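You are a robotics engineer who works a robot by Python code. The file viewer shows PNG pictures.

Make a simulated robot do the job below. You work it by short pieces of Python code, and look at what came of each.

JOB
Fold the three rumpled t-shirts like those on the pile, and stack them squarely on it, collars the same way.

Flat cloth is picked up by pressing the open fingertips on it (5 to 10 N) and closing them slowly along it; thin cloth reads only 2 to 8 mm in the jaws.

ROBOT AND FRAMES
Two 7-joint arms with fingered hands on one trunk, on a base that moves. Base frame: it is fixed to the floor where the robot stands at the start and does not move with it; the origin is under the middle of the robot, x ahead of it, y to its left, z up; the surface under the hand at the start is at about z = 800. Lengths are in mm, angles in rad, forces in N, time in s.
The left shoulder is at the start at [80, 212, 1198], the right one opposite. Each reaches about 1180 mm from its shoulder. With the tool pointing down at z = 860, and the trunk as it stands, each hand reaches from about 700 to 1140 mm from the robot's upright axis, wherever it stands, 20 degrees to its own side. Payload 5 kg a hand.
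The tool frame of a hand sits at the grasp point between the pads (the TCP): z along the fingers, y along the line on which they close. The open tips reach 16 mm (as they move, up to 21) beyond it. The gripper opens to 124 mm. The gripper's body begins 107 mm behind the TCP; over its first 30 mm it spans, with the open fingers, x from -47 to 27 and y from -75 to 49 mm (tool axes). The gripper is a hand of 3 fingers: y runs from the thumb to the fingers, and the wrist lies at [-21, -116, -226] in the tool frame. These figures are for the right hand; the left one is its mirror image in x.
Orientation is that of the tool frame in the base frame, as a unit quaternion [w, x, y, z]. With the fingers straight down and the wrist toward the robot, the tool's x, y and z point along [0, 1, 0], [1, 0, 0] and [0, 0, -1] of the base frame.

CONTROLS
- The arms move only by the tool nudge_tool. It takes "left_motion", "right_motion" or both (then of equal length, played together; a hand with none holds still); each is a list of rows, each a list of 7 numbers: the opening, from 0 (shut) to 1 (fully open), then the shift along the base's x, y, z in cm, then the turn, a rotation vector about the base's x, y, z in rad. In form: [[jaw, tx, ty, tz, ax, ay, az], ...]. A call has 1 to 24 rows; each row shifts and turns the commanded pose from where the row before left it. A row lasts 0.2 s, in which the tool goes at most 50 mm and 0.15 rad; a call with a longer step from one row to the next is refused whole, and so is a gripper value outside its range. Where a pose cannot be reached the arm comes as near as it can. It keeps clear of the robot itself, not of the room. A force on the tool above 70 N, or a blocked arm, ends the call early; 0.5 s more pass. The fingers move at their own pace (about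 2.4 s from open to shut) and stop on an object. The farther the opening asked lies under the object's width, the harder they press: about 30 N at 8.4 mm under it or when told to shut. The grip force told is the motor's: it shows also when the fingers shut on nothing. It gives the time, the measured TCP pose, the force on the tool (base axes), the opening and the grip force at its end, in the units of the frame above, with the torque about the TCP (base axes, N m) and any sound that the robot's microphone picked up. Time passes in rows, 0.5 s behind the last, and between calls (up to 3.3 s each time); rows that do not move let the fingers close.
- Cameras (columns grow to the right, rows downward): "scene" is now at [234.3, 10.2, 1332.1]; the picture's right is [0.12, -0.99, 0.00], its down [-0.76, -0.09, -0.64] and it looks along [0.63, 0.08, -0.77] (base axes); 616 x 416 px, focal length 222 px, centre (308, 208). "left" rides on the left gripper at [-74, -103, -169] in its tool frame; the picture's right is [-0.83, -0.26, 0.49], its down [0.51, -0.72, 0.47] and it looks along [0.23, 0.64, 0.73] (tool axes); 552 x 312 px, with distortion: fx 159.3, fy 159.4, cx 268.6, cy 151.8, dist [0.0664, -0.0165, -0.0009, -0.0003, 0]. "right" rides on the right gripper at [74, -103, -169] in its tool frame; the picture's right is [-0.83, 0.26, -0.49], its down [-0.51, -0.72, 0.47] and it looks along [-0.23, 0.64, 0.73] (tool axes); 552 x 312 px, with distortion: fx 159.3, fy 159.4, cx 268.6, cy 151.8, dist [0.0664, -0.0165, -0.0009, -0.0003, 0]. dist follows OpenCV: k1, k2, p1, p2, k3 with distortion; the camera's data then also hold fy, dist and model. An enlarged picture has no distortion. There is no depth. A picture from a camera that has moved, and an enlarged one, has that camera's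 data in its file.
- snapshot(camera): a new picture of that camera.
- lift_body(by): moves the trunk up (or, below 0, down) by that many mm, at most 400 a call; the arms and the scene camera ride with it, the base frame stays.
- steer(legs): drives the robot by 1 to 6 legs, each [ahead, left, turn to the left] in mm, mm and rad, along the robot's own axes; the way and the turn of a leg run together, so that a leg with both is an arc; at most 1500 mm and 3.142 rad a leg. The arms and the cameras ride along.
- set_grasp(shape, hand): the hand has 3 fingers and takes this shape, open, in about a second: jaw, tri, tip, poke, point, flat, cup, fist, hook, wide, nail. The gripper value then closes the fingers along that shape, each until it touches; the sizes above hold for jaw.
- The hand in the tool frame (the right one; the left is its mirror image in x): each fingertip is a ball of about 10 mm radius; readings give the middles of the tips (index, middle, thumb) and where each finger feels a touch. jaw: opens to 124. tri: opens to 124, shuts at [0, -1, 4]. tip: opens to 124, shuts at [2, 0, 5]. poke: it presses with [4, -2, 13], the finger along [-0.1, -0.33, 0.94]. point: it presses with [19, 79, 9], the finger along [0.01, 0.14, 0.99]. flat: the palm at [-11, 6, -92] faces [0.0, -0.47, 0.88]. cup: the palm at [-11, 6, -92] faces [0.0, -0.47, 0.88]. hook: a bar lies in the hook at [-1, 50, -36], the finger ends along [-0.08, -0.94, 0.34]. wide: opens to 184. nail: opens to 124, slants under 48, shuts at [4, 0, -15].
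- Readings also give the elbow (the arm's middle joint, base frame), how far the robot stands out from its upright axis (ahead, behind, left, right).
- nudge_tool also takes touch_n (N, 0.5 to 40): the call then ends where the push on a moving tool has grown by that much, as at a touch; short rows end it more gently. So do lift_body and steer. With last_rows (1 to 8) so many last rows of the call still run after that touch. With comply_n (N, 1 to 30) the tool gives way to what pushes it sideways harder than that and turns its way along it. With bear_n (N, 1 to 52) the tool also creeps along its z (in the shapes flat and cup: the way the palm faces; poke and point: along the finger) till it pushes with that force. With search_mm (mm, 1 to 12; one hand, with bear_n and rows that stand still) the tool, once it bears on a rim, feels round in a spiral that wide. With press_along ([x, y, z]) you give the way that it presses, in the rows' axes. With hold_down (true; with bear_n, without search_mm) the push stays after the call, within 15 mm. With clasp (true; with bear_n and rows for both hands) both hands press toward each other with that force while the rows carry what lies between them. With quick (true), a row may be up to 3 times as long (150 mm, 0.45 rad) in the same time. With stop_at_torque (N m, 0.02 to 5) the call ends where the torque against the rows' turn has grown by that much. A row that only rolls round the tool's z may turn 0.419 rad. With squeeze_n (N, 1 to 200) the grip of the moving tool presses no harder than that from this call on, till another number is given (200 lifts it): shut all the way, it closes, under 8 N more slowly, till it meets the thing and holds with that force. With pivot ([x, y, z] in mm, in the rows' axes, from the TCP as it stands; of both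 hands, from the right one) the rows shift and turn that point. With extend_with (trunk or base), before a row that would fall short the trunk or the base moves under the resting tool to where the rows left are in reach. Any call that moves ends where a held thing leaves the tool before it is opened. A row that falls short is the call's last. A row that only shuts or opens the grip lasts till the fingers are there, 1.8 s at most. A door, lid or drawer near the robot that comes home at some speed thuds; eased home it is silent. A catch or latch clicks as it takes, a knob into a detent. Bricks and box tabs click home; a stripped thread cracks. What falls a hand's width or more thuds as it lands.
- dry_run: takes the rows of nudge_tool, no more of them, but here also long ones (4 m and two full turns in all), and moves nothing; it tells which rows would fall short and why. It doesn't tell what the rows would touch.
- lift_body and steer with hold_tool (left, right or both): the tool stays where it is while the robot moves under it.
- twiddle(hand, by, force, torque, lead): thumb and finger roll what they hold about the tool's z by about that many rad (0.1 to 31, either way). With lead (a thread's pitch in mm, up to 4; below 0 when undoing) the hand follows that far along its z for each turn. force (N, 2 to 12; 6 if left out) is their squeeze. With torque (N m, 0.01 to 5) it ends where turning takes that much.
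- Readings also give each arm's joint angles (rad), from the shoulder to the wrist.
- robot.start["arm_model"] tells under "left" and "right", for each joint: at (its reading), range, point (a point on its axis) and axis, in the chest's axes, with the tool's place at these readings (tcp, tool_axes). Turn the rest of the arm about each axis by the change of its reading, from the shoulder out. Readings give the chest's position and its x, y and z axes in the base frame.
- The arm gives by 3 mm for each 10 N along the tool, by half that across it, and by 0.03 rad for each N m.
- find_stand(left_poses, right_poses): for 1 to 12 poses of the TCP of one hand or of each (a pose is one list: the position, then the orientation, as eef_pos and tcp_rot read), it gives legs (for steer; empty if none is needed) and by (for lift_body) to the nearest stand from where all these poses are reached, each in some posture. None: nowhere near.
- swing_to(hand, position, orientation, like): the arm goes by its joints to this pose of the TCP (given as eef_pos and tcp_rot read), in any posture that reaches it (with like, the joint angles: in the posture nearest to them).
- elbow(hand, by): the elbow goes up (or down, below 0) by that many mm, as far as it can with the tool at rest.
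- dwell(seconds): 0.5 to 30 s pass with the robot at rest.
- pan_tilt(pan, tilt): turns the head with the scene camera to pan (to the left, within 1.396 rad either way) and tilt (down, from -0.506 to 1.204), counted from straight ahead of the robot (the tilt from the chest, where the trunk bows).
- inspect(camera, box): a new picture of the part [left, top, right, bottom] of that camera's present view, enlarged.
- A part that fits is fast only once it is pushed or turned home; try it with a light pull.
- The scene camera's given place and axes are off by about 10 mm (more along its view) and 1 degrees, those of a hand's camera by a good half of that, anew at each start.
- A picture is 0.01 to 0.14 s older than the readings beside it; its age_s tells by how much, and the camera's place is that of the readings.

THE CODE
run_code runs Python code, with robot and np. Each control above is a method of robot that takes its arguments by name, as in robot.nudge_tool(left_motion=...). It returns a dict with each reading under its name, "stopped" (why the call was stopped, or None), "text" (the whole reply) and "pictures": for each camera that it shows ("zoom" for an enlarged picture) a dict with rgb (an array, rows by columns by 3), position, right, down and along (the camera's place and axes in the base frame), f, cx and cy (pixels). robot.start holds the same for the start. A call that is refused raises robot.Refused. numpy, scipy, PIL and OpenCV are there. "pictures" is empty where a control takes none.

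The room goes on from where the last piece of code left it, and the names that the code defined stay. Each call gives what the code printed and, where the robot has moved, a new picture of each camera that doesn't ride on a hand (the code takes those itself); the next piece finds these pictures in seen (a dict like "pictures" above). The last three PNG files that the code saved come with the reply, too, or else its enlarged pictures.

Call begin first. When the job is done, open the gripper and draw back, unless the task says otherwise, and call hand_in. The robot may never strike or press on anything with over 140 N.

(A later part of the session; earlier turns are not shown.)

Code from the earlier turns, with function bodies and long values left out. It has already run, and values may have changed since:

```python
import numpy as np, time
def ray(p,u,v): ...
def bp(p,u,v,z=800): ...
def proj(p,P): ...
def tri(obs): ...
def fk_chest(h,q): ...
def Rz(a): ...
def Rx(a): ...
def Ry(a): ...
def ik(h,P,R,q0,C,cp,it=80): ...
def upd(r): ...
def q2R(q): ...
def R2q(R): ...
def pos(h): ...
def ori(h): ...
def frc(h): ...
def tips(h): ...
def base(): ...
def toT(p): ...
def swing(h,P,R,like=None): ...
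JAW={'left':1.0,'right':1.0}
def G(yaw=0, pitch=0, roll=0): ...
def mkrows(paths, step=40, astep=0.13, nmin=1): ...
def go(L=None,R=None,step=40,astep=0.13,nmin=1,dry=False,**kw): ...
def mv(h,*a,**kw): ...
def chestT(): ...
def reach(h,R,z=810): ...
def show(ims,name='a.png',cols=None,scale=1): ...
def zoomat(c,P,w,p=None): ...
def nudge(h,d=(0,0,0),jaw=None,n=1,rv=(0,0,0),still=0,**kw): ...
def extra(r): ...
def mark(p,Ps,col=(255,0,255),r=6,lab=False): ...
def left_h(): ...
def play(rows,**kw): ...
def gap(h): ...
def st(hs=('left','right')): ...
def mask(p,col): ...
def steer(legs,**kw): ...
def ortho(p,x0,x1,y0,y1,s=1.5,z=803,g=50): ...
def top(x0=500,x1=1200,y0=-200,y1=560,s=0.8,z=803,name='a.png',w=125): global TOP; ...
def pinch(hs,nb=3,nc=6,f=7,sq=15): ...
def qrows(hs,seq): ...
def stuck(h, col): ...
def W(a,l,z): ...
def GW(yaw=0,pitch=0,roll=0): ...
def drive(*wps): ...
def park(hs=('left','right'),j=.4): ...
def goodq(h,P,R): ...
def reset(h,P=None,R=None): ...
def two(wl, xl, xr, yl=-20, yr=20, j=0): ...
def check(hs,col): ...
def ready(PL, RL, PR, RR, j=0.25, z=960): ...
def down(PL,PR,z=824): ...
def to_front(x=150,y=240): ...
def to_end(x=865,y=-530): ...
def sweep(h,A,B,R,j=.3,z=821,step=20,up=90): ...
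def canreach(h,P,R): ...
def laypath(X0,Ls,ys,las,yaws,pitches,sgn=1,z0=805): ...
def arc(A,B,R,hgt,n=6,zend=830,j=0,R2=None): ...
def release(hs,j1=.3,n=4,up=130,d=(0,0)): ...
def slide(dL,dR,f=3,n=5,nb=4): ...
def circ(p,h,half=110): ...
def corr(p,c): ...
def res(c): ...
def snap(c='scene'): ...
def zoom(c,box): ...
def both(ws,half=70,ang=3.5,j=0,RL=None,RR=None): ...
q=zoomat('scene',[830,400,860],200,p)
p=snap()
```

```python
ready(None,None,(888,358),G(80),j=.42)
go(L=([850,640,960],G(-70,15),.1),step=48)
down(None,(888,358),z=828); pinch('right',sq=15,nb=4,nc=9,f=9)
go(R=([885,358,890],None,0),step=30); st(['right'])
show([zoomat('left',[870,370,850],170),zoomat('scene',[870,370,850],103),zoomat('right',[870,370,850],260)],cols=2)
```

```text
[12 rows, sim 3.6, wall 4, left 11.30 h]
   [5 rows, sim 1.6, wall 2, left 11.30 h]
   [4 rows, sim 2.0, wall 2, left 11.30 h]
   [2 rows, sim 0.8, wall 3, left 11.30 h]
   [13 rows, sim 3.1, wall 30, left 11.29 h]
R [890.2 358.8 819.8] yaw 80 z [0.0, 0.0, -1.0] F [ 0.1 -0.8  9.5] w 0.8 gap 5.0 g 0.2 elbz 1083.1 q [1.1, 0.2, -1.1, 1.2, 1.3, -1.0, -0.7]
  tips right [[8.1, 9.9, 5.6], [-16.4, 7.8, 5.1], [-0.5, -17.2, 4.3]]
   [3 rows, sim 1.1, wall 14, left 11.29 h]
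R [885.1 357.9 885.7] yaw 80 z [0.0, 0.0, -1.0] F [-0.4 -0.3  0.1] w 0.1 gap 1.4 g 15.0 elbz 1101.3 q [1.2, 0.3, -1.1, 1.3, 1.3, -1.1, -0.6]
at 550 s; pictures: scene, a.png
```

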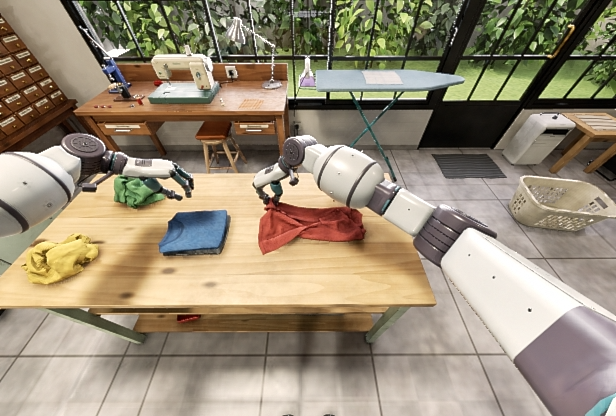

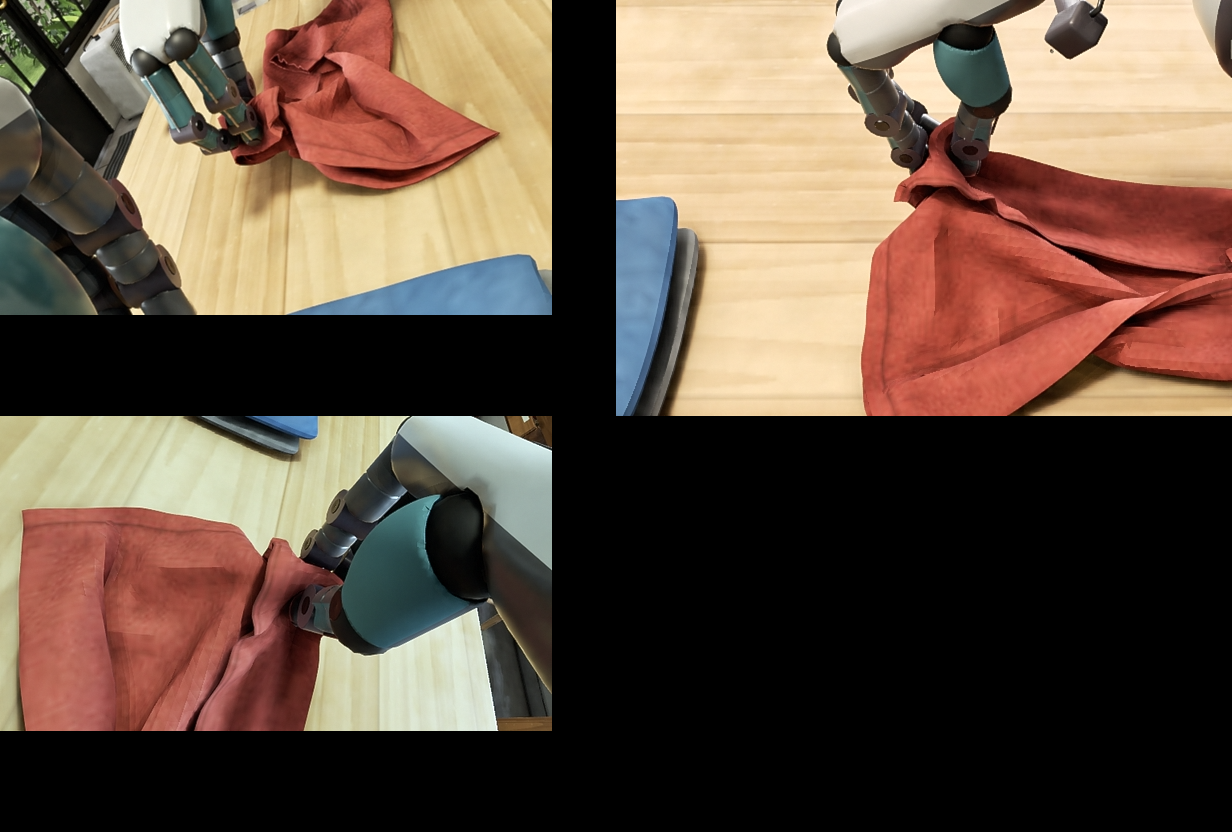

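```python
def pinch(hs,nb=3,nc=None,f=7,sq=15):
    hs=[hs] if isinstance(hs,str) else hs
    nc=nc or int(max(JAW[h] for h in hs)*124/4.6)+3
    rows={h:[[JAW[h],0,0,0,0,0,0]]*nb+[[0.0,0,0,0,0,0,0]]*nc for h in hs}
    r=play(rows,bear_n=f,squeeze_n=sq); st(hs)
    return r
go(R=([888,360,828],None,0),step=30)
release(['right'],j1=.5,n=5)
go(R=([800,-130,1080],G(25),.25),L=([750,560,1080],G(-25),.2),step=48)
top(600,1000,-120,560,0.6,z=815)
```

```text
[2 rows, sim 1.7, wall 19, left 11.26 h]
   [11 rows, sim 5.0, wall 18, left 11.26 h]
   [11 rows, sim 2.8, wall 4, left 11.26 h]
top: X=1000-0.60*row, Y=560-0.60*col
at 560 s; pictures: scene, a.png
```

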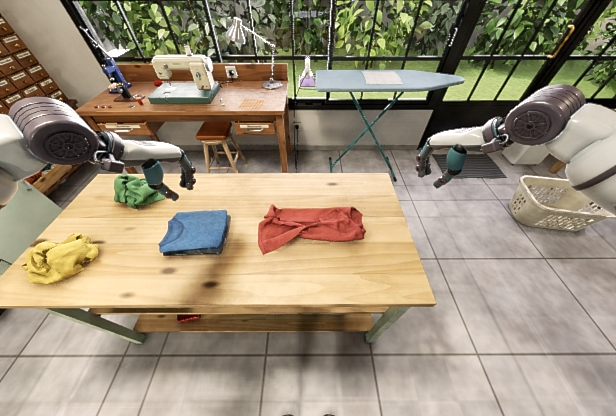

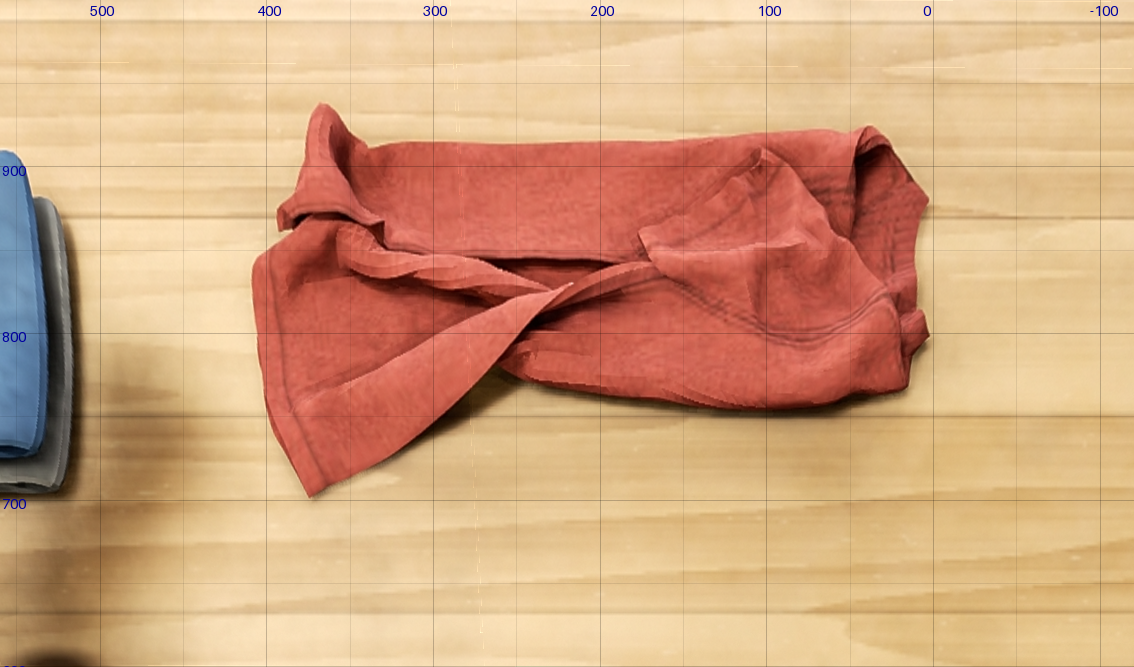

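```python
PL,PR=(724,367),(872,105)
ready(PL,G(-25),PR,G(25),j=.22)
go(L=([724,367,875],None,None),R=([872,105,875],None,None),step=48)
go(L=([724,367,823],None,None),R=([872,105,826],None,None),step=28)
pinch(['left','right'],nb=2,f=4,sq=14)
go(L=([715,380,900],None,0),R=([830,95,930],None,0),step=40); st()
show([zoomat('scene',[800,220,860],200),zoomat('left',[830,120,860],240)])
```

```text
[6 rows, sim 2.5, wall 3, left 11.25 h]
   [4 rows, sim 2.0, wall 2, left 11.25 h]
   [2 rows, sim 0.9, wall 6, left 11.25 h]
   [10 rows, sim 3.1, wall 37, left 11.24 h]
L [722.5 367.1 817.5] yaw -25 z [-0.0, -0.01, -1.0] F [ 0.2 -1.1  3.2] w 0.2 gap -12.4 g 13.7 elbz 1132.5 q [0.9, 0.9, -1.3, 2.0, 0.5, -0.9, 0.8]
R [872.1 104.6 821.2] yaw 25 z [-0.0, 0.0, -1.0] F [-1.6 -0.4  3.7] w 0.0 gap -7.0 g 14.3 elbz 1074.5 q [0.9, 0.7, -1.0, 1.7, 0.7, -1.0, 0.5]
   [3 rows, sim 1.0, wall 11, left 11.24 h]
L [715.1 377.4 896.8] yaw -25 z [-0.0, -0.01, -1.0] F [-0.6 -0.2 -0.6] w 0.2 gap -6.7 g 14.3 elbz 1169.2 q [1.0, 1.0, -1.2, 2.2, 0.6, -1.0, 0.8]
R [830.6  96.6 926.9] yaw 25 z [0.0, -0.0, -1.0] F [ 0.5  0.5 -0.9] w 0.0 gap -7.0 g 14.1 elbz 1109.7 q [1.0, 0.8, -1.0, 1.9, 0.7, -1.1, 0.5]
at 569 s; pictures: scene, a.png
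```

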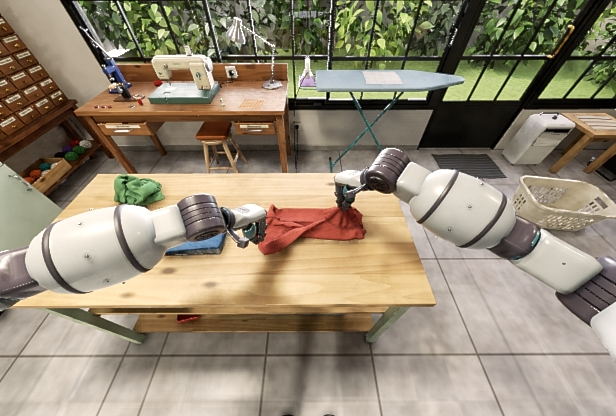

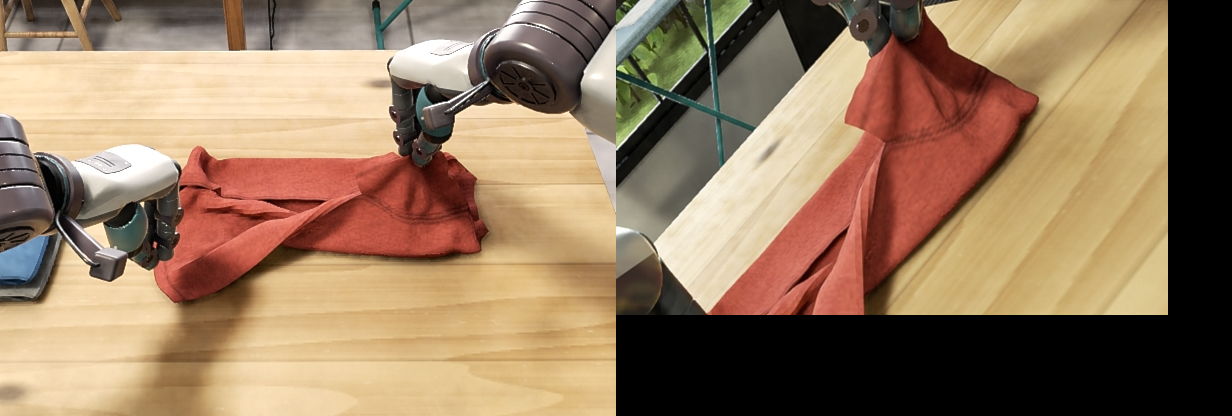

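```python
go(L=[([760,400,1050],G(-25,10),0),([900,405,1260],G(-20,15),0)],R=[([780,95,1120],G(25,10),0),([900,97,1335],G(20,15),0)],step=48)
play(qrows(['left','right'],[(0,0,70),(0,0,0),(0,0,-70),(0,0,0),(0,0,70),(0,0,0),(0,0,-70),(0,0,0),(0,0,0)]),quick=True); st()
p=snap(); show([zoomat('scene',[900,240,1080],240,p),snap('left')])
```

```text
[11 rows, sim 5.2, wall 38, left 11.22 h]
   [9 rows, sim 2.8, wall 21, left 11.21 h]
L [ 898.3  408.6 1262.4] yaw -20 z [0.24, -0.09, -0.97] F [ 0.   0.7 -0.2] w 0.2 gap -8.5 g 13.7 elbz 1283.0 q [1.5, 0.9, -1.0, 2.0, 1.0, -1.2, 0.6]
R [ 897.8   95.7 1335.8] yaw 20 z [0.24, 0.09, -0.97] F [ 0.3 -0.3 -1. ] w 0.0 gap -7.0 g 14.1 elbz 1263.8 q [1.5, 0.7, -0.8, 1.9, 1.0, -1.5, 0.6]
at 577 s; pictures: scene, a.png
```

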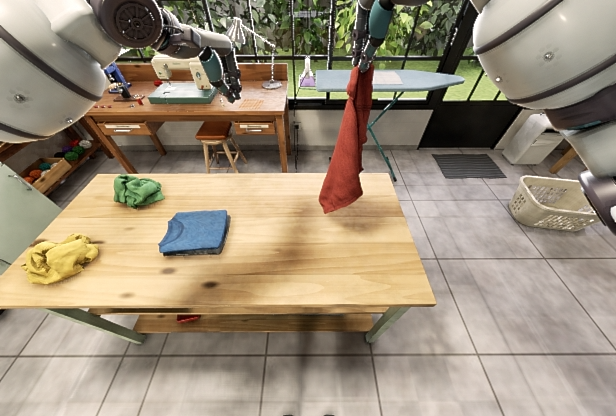

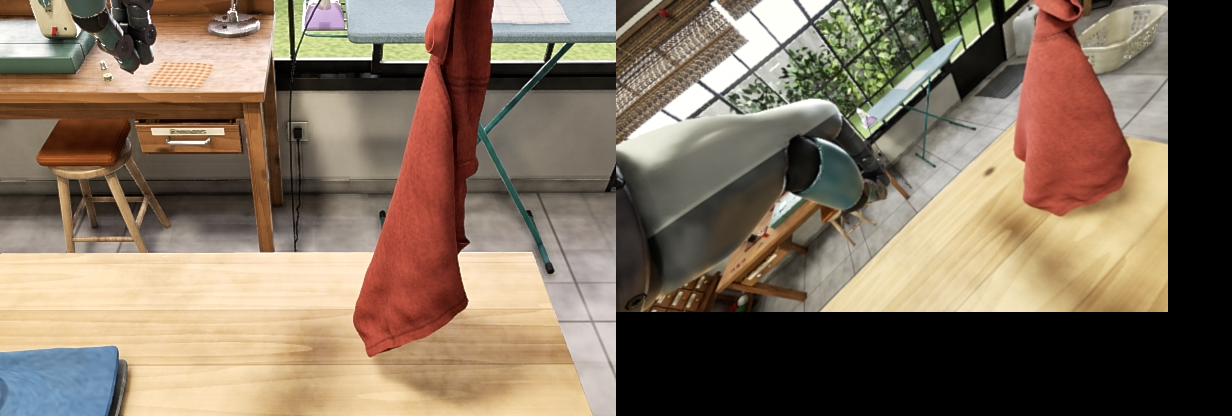

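```python
go(L=[([800,620,1200],G(-25),.3)]*4,R=[([1060,150,1260],G(15,15),0),([1000,140,1130],G(15,10),0),([860,100,960],G(20),0),([680,60,840],G(25),0)],step=45); st()
top(550,1170,-120,560,0.7,z=812)
```

```text
[20 rows, sim 7.4, wall 59, left 11.19 h]
L [ 799.6  616.9 1198.5] yaw -25 z [0.0, 0.01, -1.0] F [-0.9  0.6 -0.5] w 36.3 gap 36.6 g 0.1 elbz 1317.9 q [1.4, 1.3, -0.9, 1.9, 1.5, -1.2, 0.1]
R [682.7  60.9 841.5] yaw 25 z [-0.0, -0.01, -1.0] F [ 0.8  1.2 -0.1] w 0.0 gap -7.0 g 14.0 elbz 1112.6 q [0.7, 1.0, -1.1, 2.2, 0.5, -1.0, 0.7]
top: X=1170-0.70*row, Y=560-0.70*col
at 585 s; pictures: scene, a.png
```

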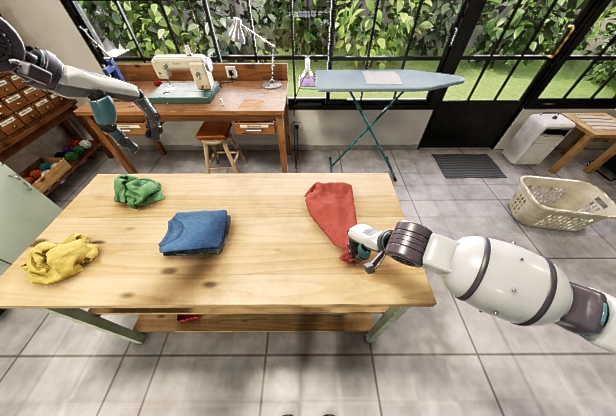

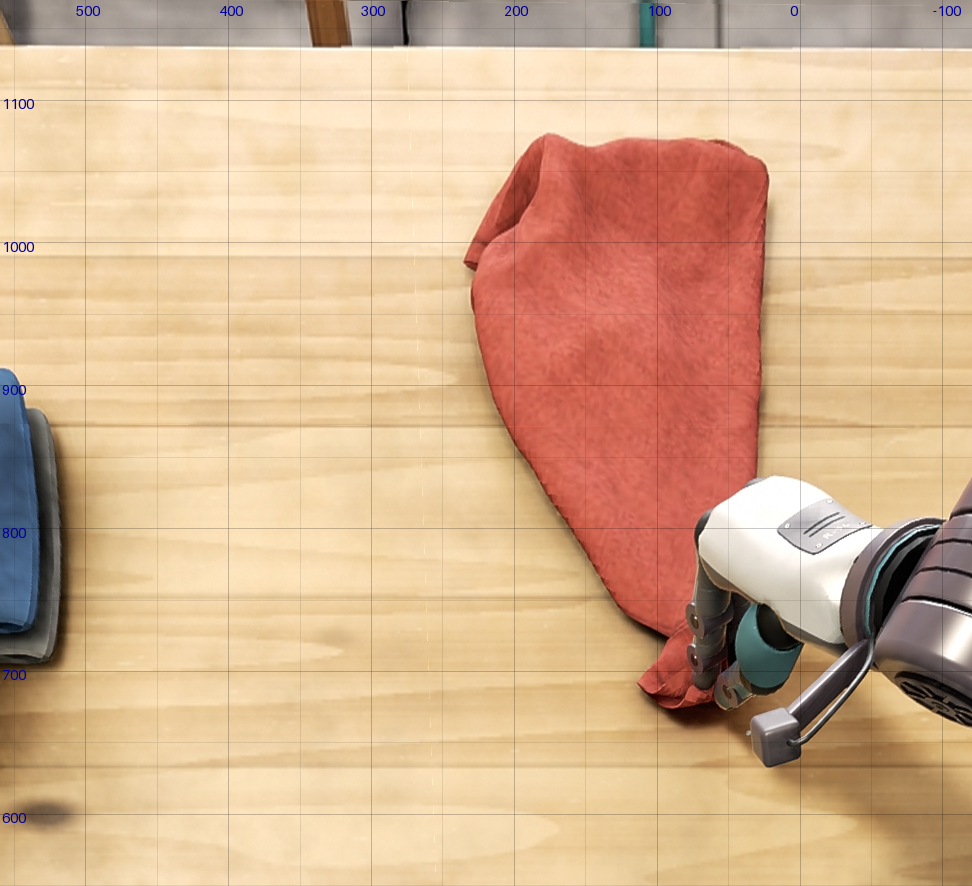

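```python
go(L=[([760,480,1150],G(-50,30),.3)]*2,R=[([780,90,1100],G(20,5),0),([800,120,1370],G(0,15),0)],step=48); st()
p=snap(); s1=zoomat('scene',[800,120,1080],200,p); l1=zoomat('left',[800,120,1050],260); show([s1,l1],scale=1.2)
```

```text
[12 rows, sim 3.4, wall 29, left 11.18 h]
L [ 761.7  482.3 1150.7] yaw -50 z [0.32, -0.38, -0.87] F [-0.8  0.7 -0.5] w 36.3 gap 36.6 g 0.0 elbz 1307.9 q [1.0, 1.4, -0.9, 2.1, 1.9, -0.4, -0.6]
R [ 798.7  118.5 1368.6] yaw 0 z [0.26, 0.0, -0.97] F [-0.9  0.3 -0.3] w 0.0 gap -7.0 g 13.6 elbz 1317.9 q [1.6, 0.7, -0.9, 2.2, 0.9, -1.8, 1.1]
at 588 s; pictures: scene, a.png
```

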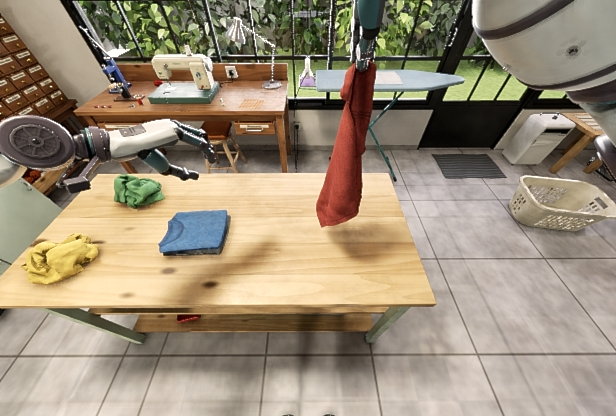

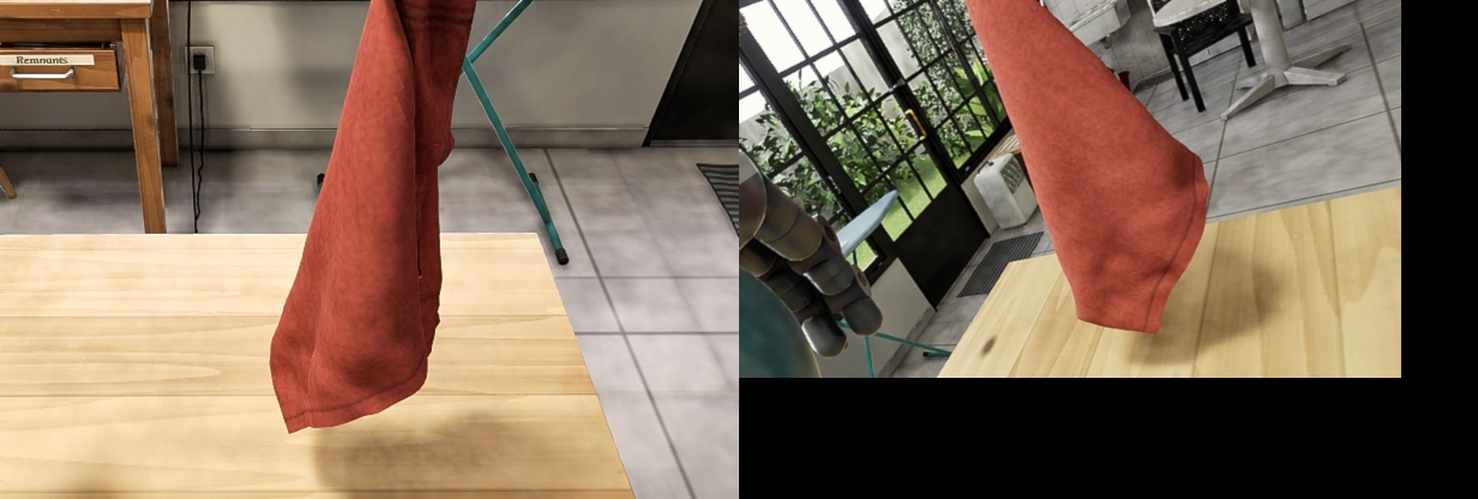

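```python
go(L=[([700,620,1200],G(-25),.3)]*4,R=[([680,150,1300],G(-10,15),0),([710,130,1190],G(-10,10),0),([870,70,990],G(0),0),([1060,10,850],G(10),0)],step=45); st()
top(550,1170,-120,560,0.7,z=820)
```

```text
[21 rows, sim 8.7, wall 66, left 11.15 h]
L [ 700.6  618.6 1197.9] yaw -25 z [-0.0, -0.0, -1.0] F [ 1.  -0.6  0.3] w 36.3 gap 36.6 g 0.1 elbz 1361.8 q [1.2, 1.6, -0.9, 2.2, 1.5, -1.1, 0.2]
R [1061.2   12.6  850.4] yaw 10 z [0.0, 0.01, -1.0] F [ 0.3  0.8 -0.5] w 0.0 gap -8.0 g 13.6 elbz 1239.6 q [1.5, 0.6, -1.7, 1.1, 1.1, -0.6, 0.7]
top: X=1170-0.70*row, Y=560-0.70*col
at 597 s; pictures: scene, a.png
```

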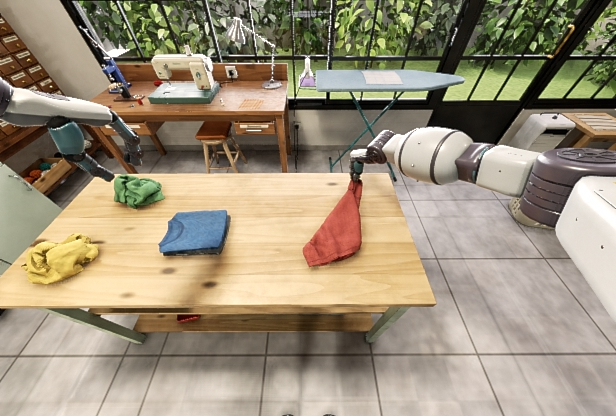

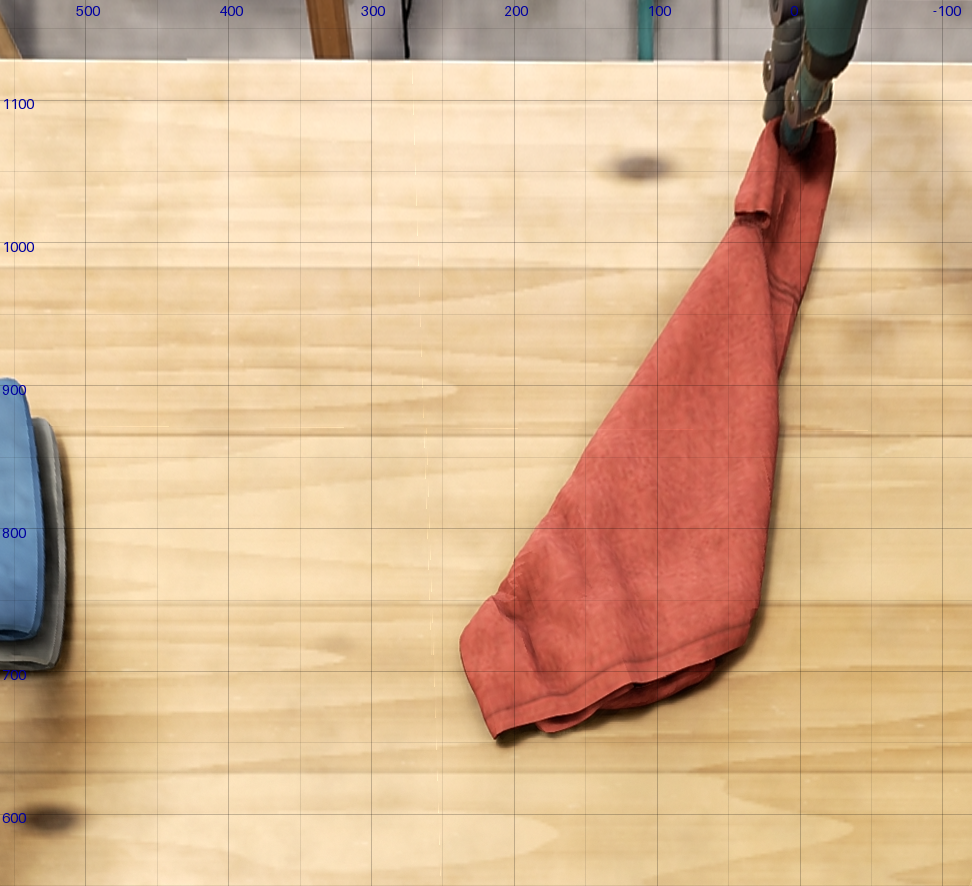

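```python
release(['right'],j1=.4)
go(R=([900,-150,1050],G(30),.1),step=48)
if check(['right'],'red'):
    ready(None,None,(740,-140),G(60,30),j=.1)
    go(R=([735,-110,860],G(55,35),.1),step=48); st(['right'])
    a=zoomat('right',[760,40,820],200)
    go(R=([735,-140,1050],G(40),.1),step=48)
    ready((640,330),G(-40,30),None,None,j=.1)
    go(L=([650,330,860],G(-40,35),.1),step=48); b=zoomat('left',[690,160,820],200)
    show([a,b],scale=1.4)
```

```text
[10 rows, sim 4.8, wall 14, left 11.14 h]
   [5 rows, sim 2.1, wall 3, left 11.14 h]
right cloth at tips 33
at 604 s; pictures: scene, 600_zoom.png
```

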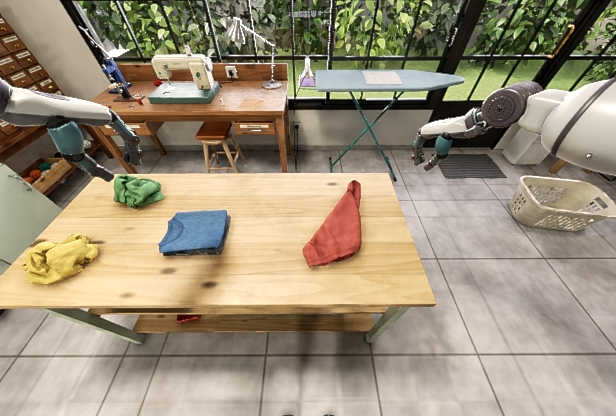

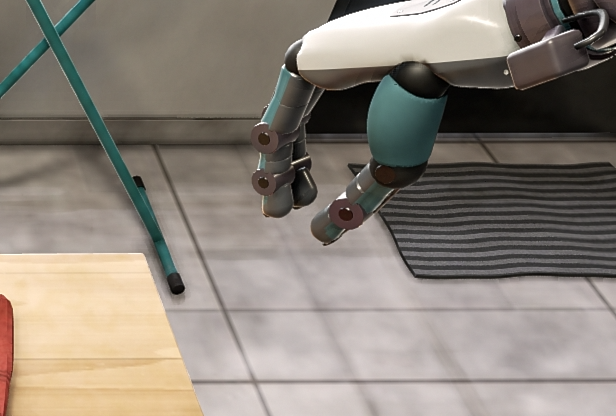

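```python
def check(hs,col):
    ok=True
    for h in hs:
        n,z_=stuck(h,col); ok&=n<200
        if n>=200: print(h,'cloth at tips',n)
    return ok
ready(None,None,(740,-140),G(60,30),j=.1)
go(R=([735,-110,860],G(55,35),.1),step=48); st(['right'])
a=zoomat('right',[760,40,820],200)
go(R=([735,-140,1050],G(40),.1),step=48)
ready((680,330),G(-40,30),None,None,j=.1)
go(L=([680,340,860],G(-40,35),.1),step=48); b=zoomat('left',[690,160,820],200)
show([a,b],scale=1.4)
```

```text
[6 rows, sim 1.9, wall 2, left 11.14 h]
   [5 rows, sim 1.5, wall 2, left 11.13 h]
R [ 733.8 -109.6  857.9] yaw 55 z [0.33, 0.47, -0.82] F [-0.5 -0.8 -0.7] w 13.8 gap 12.1 g 0.0 elbz 1070.9 q [0.1, 1.0, -0.2, 1.7, 2.2, -0.7, -1.5]
   [6 rows, sim 1.7, wall 2, left 11.13 h]
   [7 rows, sim 1.9, wall 2, left 11.13 h]
   [4 rows, sim 1.3, wall 2, left 11.13 h]
at 619 s; pictures: scene, a.png
```

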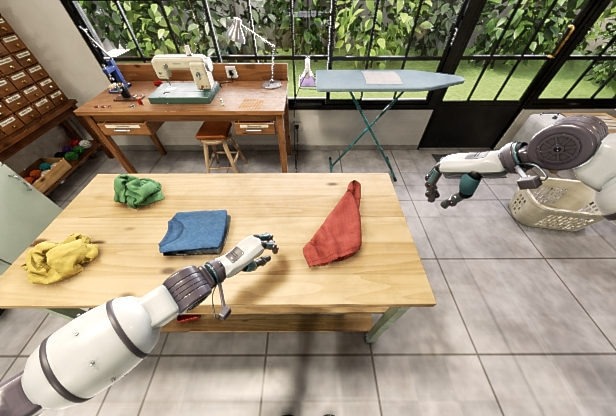

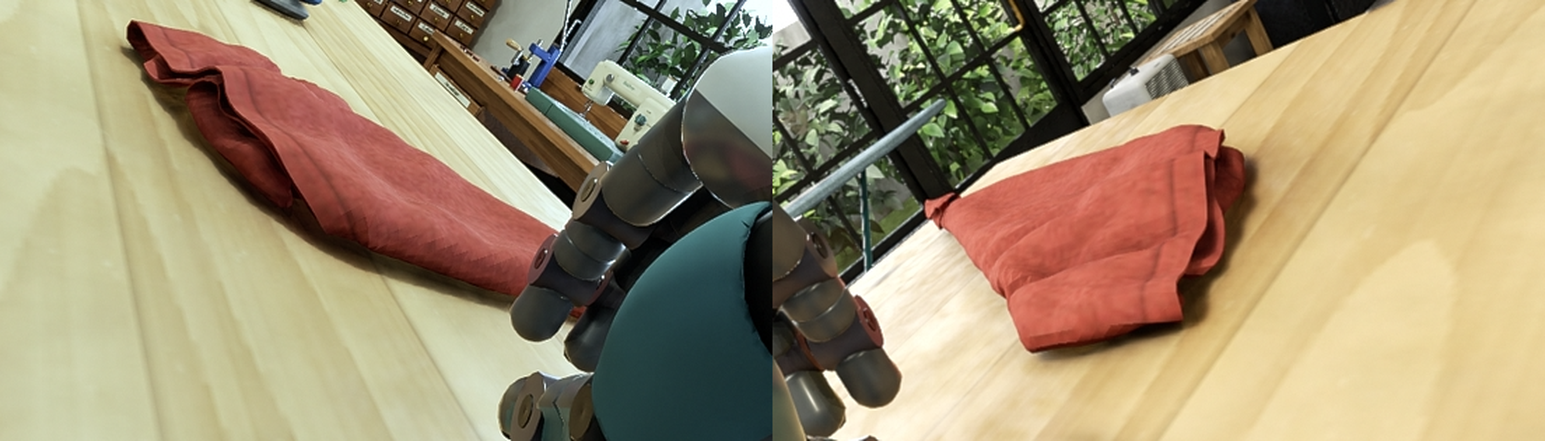

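```python
go(L=([680,300,1000],G(-50),.3),step=48)
PL,PR=(682,207),(745,36)
ready(PL,G(-55),PR,G(65),j=.3); down(PL,PR); pinch(['left','right'],sq=15)
go(L=[([690,215,900],G(-55),0),([800,290,1280],G(-35,15),0)],R=[([740,35,900],G(65),0),([800,90,1280],G(40,15),0)],step=48); st()
p=snap(); s1=zoomat('scene',[800,190,1100],230,p); show([s1,snap('left')],scale=1.2)
```

```text
[5 rows, sim 1.4, wall 2, left 11.12 h]
   [4 rows, sim 2.0, wall 3, left 11.12 h]
   [4 rows, sim 2.0, wall 2, left 11.12 h]
   [2 rows, sim 1.6, wall 15, left 11.12 h]
   [14 rows, sim 3.9, wall 66, left 11.10 h]
L [682.  205.  819.3] yaw -55 z [0.0, -0.01, -1.0] F [ 0.  -1.7  8. ] w 0.0 gap -1.9 g 15.0 elbz 1025.9 q [0.8, 0.6, -1.1, 2.0, 0.7, -1.0, 0.2]
R [745.6  36.9 820.1] yaw 65 z [0.01, 0.0, -1.0] F [0.8 2.7 7. ] w 0.0 gap -5.5 g 15.3 elbz 1078.2 q [0.7, 0.9, -0.8, 1.8, 1.2, -1.0, -0.5]
   [11 rows, sim 2.8, wall 47, left 11.09 h]
L [ 799.3  289.9 1276.4] yaw -35 z [0.21, -0.15, -0.97] F [ 0.4 -0.4  0.1] w 0.0 gap -2.1 g 15.2 elbz 1196.9 q [1.3, 0.7, -0.7, 2.2, 1.0, -1.4, 0.5]
R [ 800.5   88.7 1277.9] yaw 40 z [0.2, 0.17, -0.96] F [-0.5  1.9  0.6] w 0.0 gap -11.0 g 15.4 elbz 1198.3 q [1.2, 0.8, -0.6, 2.1, 1.2, -1.4, 0.3]
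at 633 s; pictures: scene, a.png
```

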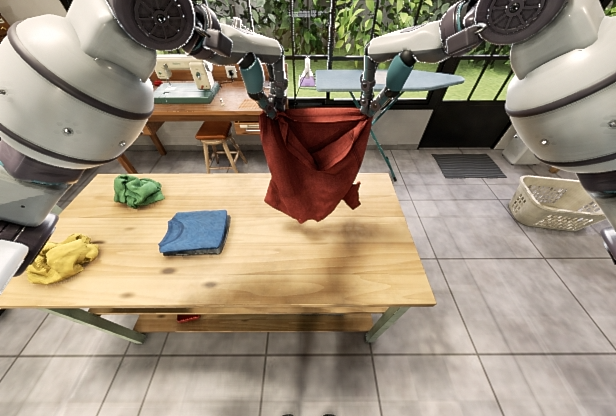

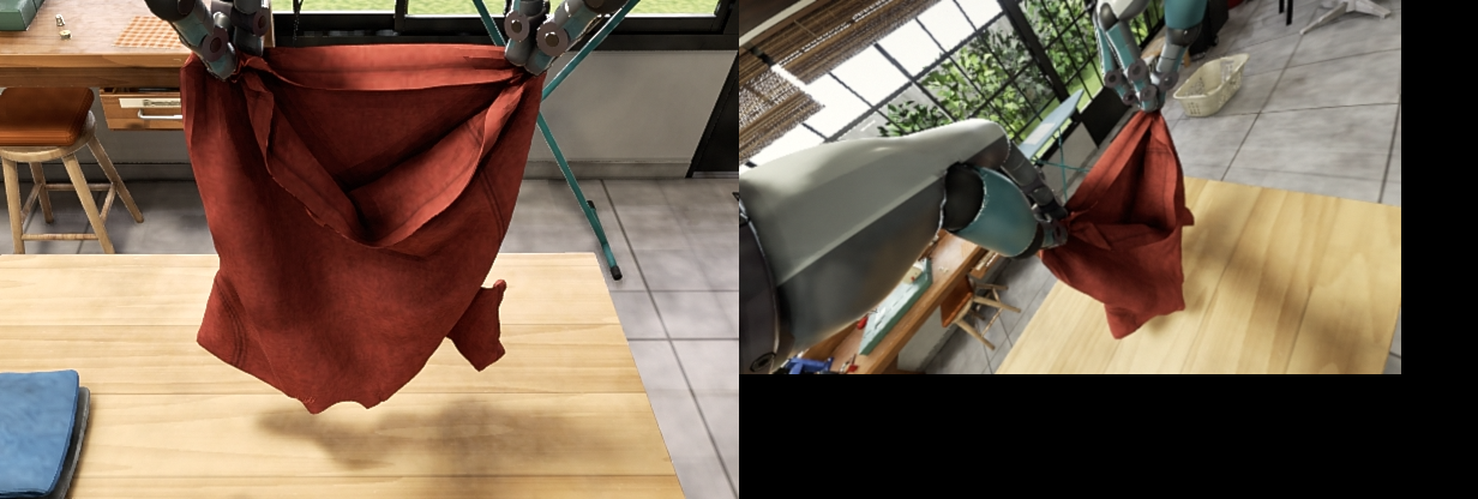

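```python
c1=zoom('scene',[275,185,365,245]); show([c1],'b.png')
def orbit(R,deg):
    t=np.radians(deg); return steer([[0,-R*t,t]])
steer([[-110,0,0]])
orbit(860,22); orbit(860,68) if abs(base()[0]-113)<40 else None
st()
```

```text
[steer sim 4.1 wall 15] [ 50.  218.8  -0.1]
   [steer sim 3.6 wall 34] [ 115.9 -102.    22.1]
   > cut short: leg 1
   [steer sim 9.1 wall 136] [ 907.6 -636.6   89.8]
L [ 837.1    0.9 1274.6] yaw 55 z [0.15, 0.21, -0.97] F [ 1.7 -0.4 -0.2] w 0.0 gap -2.6 g 15.7 elbz 1197.7 q [1.3, 0.7, -0.7, 2.2, 1.0, -1.4, 0.5]
R [1039.2    1.9 1274.7] yaw 130 z [-0.17, 0.2, -0.97] F [-2.   0.1 -0.8] w 0.0 gap -11.0 g 15.0 elbz 1195.8 q [1.2, 0.8, -0.6, 2.1, 1.2, -1.4, 0.3]
at 650 s; pictures: scene, b.png
```

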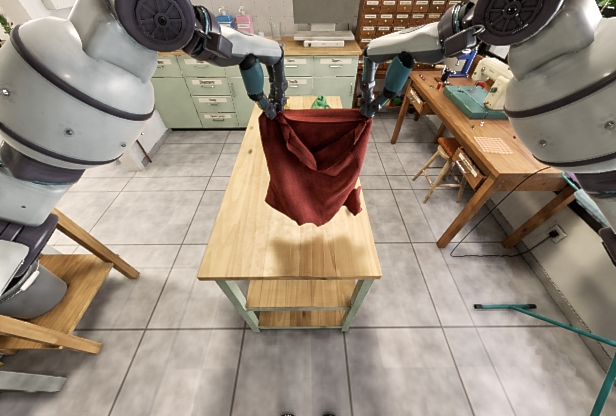

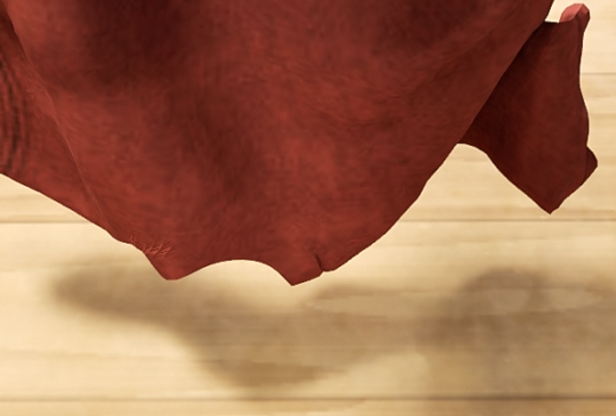

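```python
drive((835,-540,90))
L,R=two([(390,1270),(380,1190),(300,1060),(160,930),(-10,840)],765,965,-30,35)
go(L=L,R=R,step=45); st()
release(['left','right'],j1=.4)
go(L=([520,60,1080],GW(-20),.8),R=([1200,60,1080],GW(20),.8),step=48)
if check(['left','right'],'red'): top(z=810)
```

```text
[steer sim 3.1 wall 43] [ 831.3 -543.5   89.4]
   [23 rows, sim 5.1, wall 80, left 10.98 h]
L [763.9 -13.1 842.9] yaw 59 z [0.0, 0.01, -1.0] F [ 1.8 -1.1  0.8] w 0.0 gap -2.6 g 15.0 elbz 1041.1 q [0.7, 0.8, -1.0, 2.1, 0.5, -1.1, 0.6]
R [966.8 -12.3 841.4] yaw 124 z [-0.0, 0.01, -1.0] F [-1.8  0.4 -0.1] w 0.0 gap -11.0 g 15.1 elbz 1064.8 q [0.6, 0.9, -0.9, 2.1, 0.6, -1.0, 0.4]
   [10 rows, sim 4.5, wall 22, left 10.97 h]
   [6 rows, sim 2.2, wall 3, left 10.97 h]
top: X=1200-0.80*row, Y=560-0.80*col
at 665 s; pictures: scene, a.png
```

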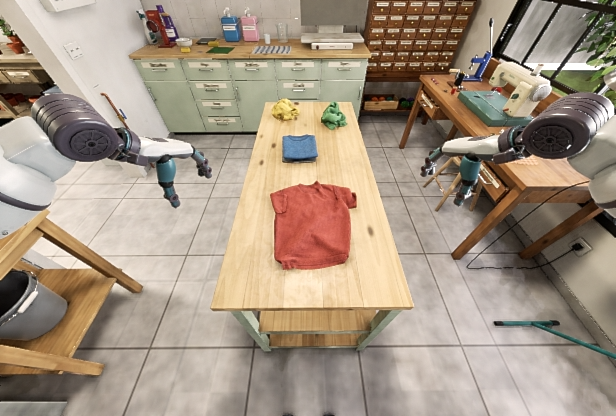

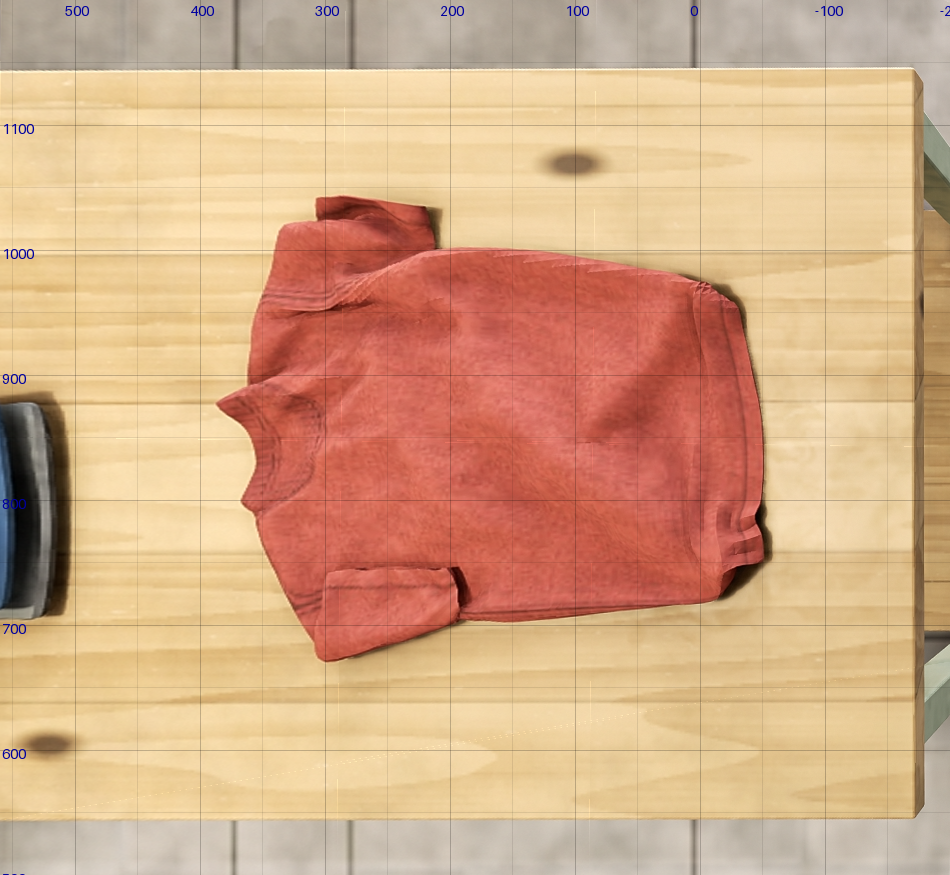

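```python
ready(None,None,(930,300),GW(20),j=.1)
go(R=([930,300,900],GW(20),.1),step=48)
a=zoomat('right',[840,335,808],110)
go(R=([950,440,900],GW(75),.1),step=48); st(['right'])
b=zoomat('right',[840,335,808],130)
go(R=([1150,100,1080],GW(20),.3),step=48)
show([a,b,zoomat('scene',[840,335,808],60)],cols=2,scale=1.1)
```

```text
[8 rows, sim 2.8, wall 4, left 10.96 h]
   [4 rows, sim 2.0, wall 2, left 10.96 h]
   [8 rows, sim 1.8, wall 3, left 10.96 h]
   > right hand out of reach, approached as far as the arm can: row 7 (row 7: the arm is stretched; short by 14.0 mm and 0.105 rad)
!! off right [ -4.9 -33.5   0.6]
R [945.1 406.5 900.6] yaw 152 z [-0.01, -0.0, -1.0] F [1.  0.1 0.5] w 11.5 gap 12.5 g 0.0 elbz 1227.2 q [1.4, 0.1, -0.8, 0.2, 1.4, -1.1, -1.2]
   [9 rows, sim 3.5, wall 5, left 10.96 h]
at 675 s; pictures: scene, a.png
```

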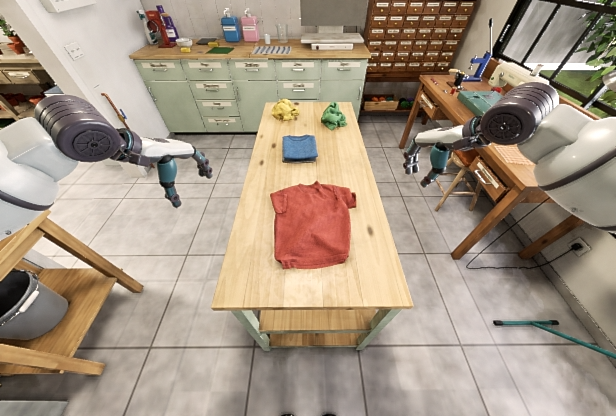

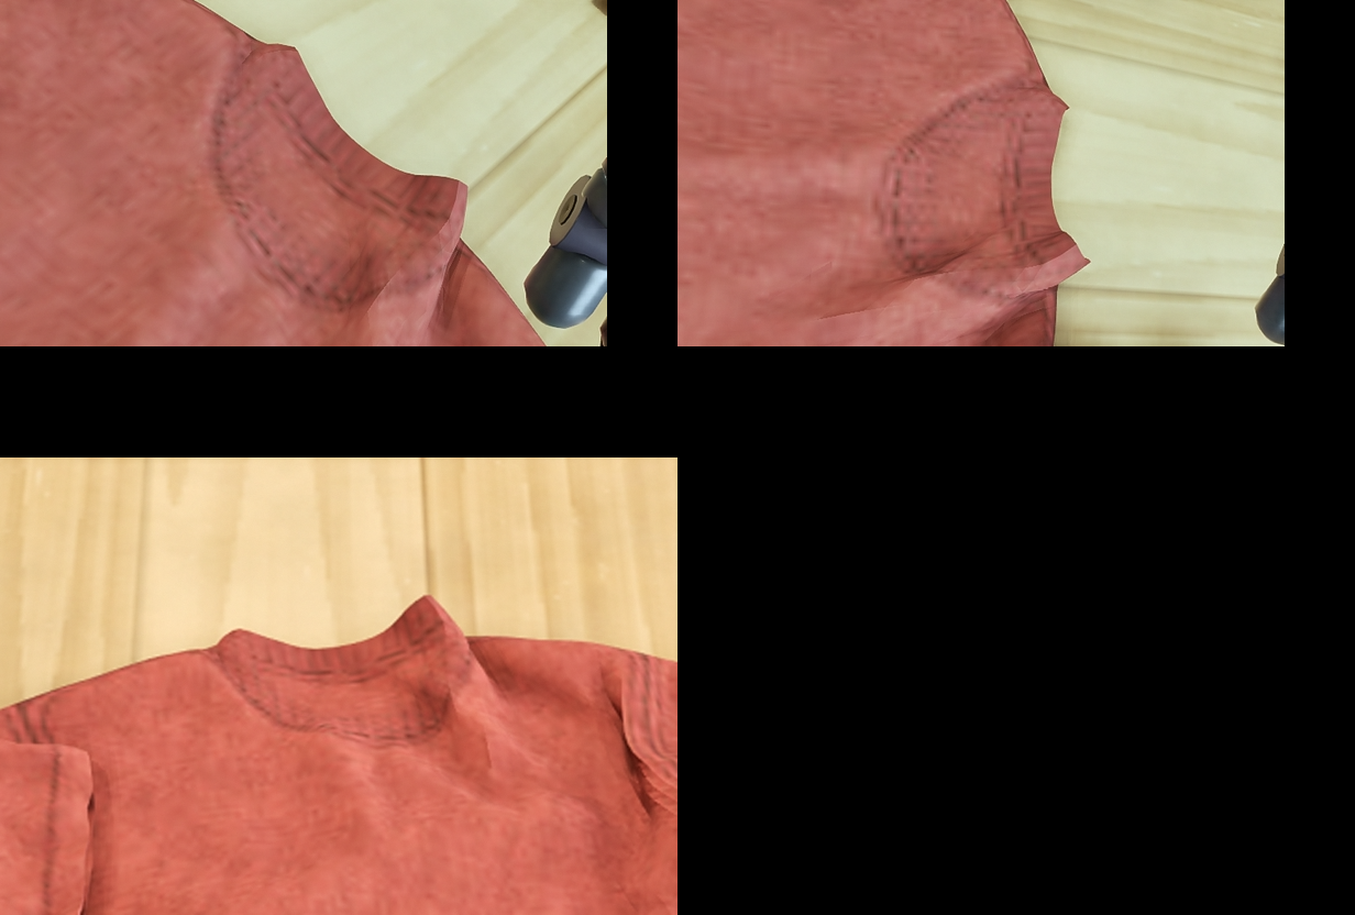

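```python
ready((780,250),GW(-10),None,None,j=.3)
sweep('left',(775,252),(610,272),GW(-10),j=.3,z=821)
go(L=([520,60,1080],GW(-20),.3),step=48)
ready(None,None,(1030,265),GW(10),j=.25)
sweep('right',(1034,268),(1095,275),GW(10),j=.25,z=818.5)
go(R=([1200,60,1080],GW(20),.3),step=48)
top(z=808)
```

```text
[7 rows, sim 2.6, wall 4, left 10.95 h]
   [5 rows, sim 2.1, wall 3, left 10.95 h]
   [2 rows, sim 0.8, wall 3, left 10.95 h]
   [10 rows, sim 2.4, wall 32, left 10.94 h]
   [2 rows, sim 0.9, wall 1, left 10.94 h]
   [6 rows, sim 2.3, wall 3, left 10.94 h]
   [5 rows, sim 1.5, wall 3, left 10.93 h]
   [5 rows, sim 2.0, wall 3, left 10.93 h]
   [2 rows, sim 1.5, wall 12, left 10.93 h]
   [5 rows, sim 1.6, wall 19, left 10.92 h]
   [2 rows, sim 0.9, wall 1, left 10.92 h]
   [7 rows, sim 2.5, wall 3, left 10.92 h]
top: X=1200-0.80*row, Y=560-0.80*col
at 696 s; pictures: scene, a.png
```

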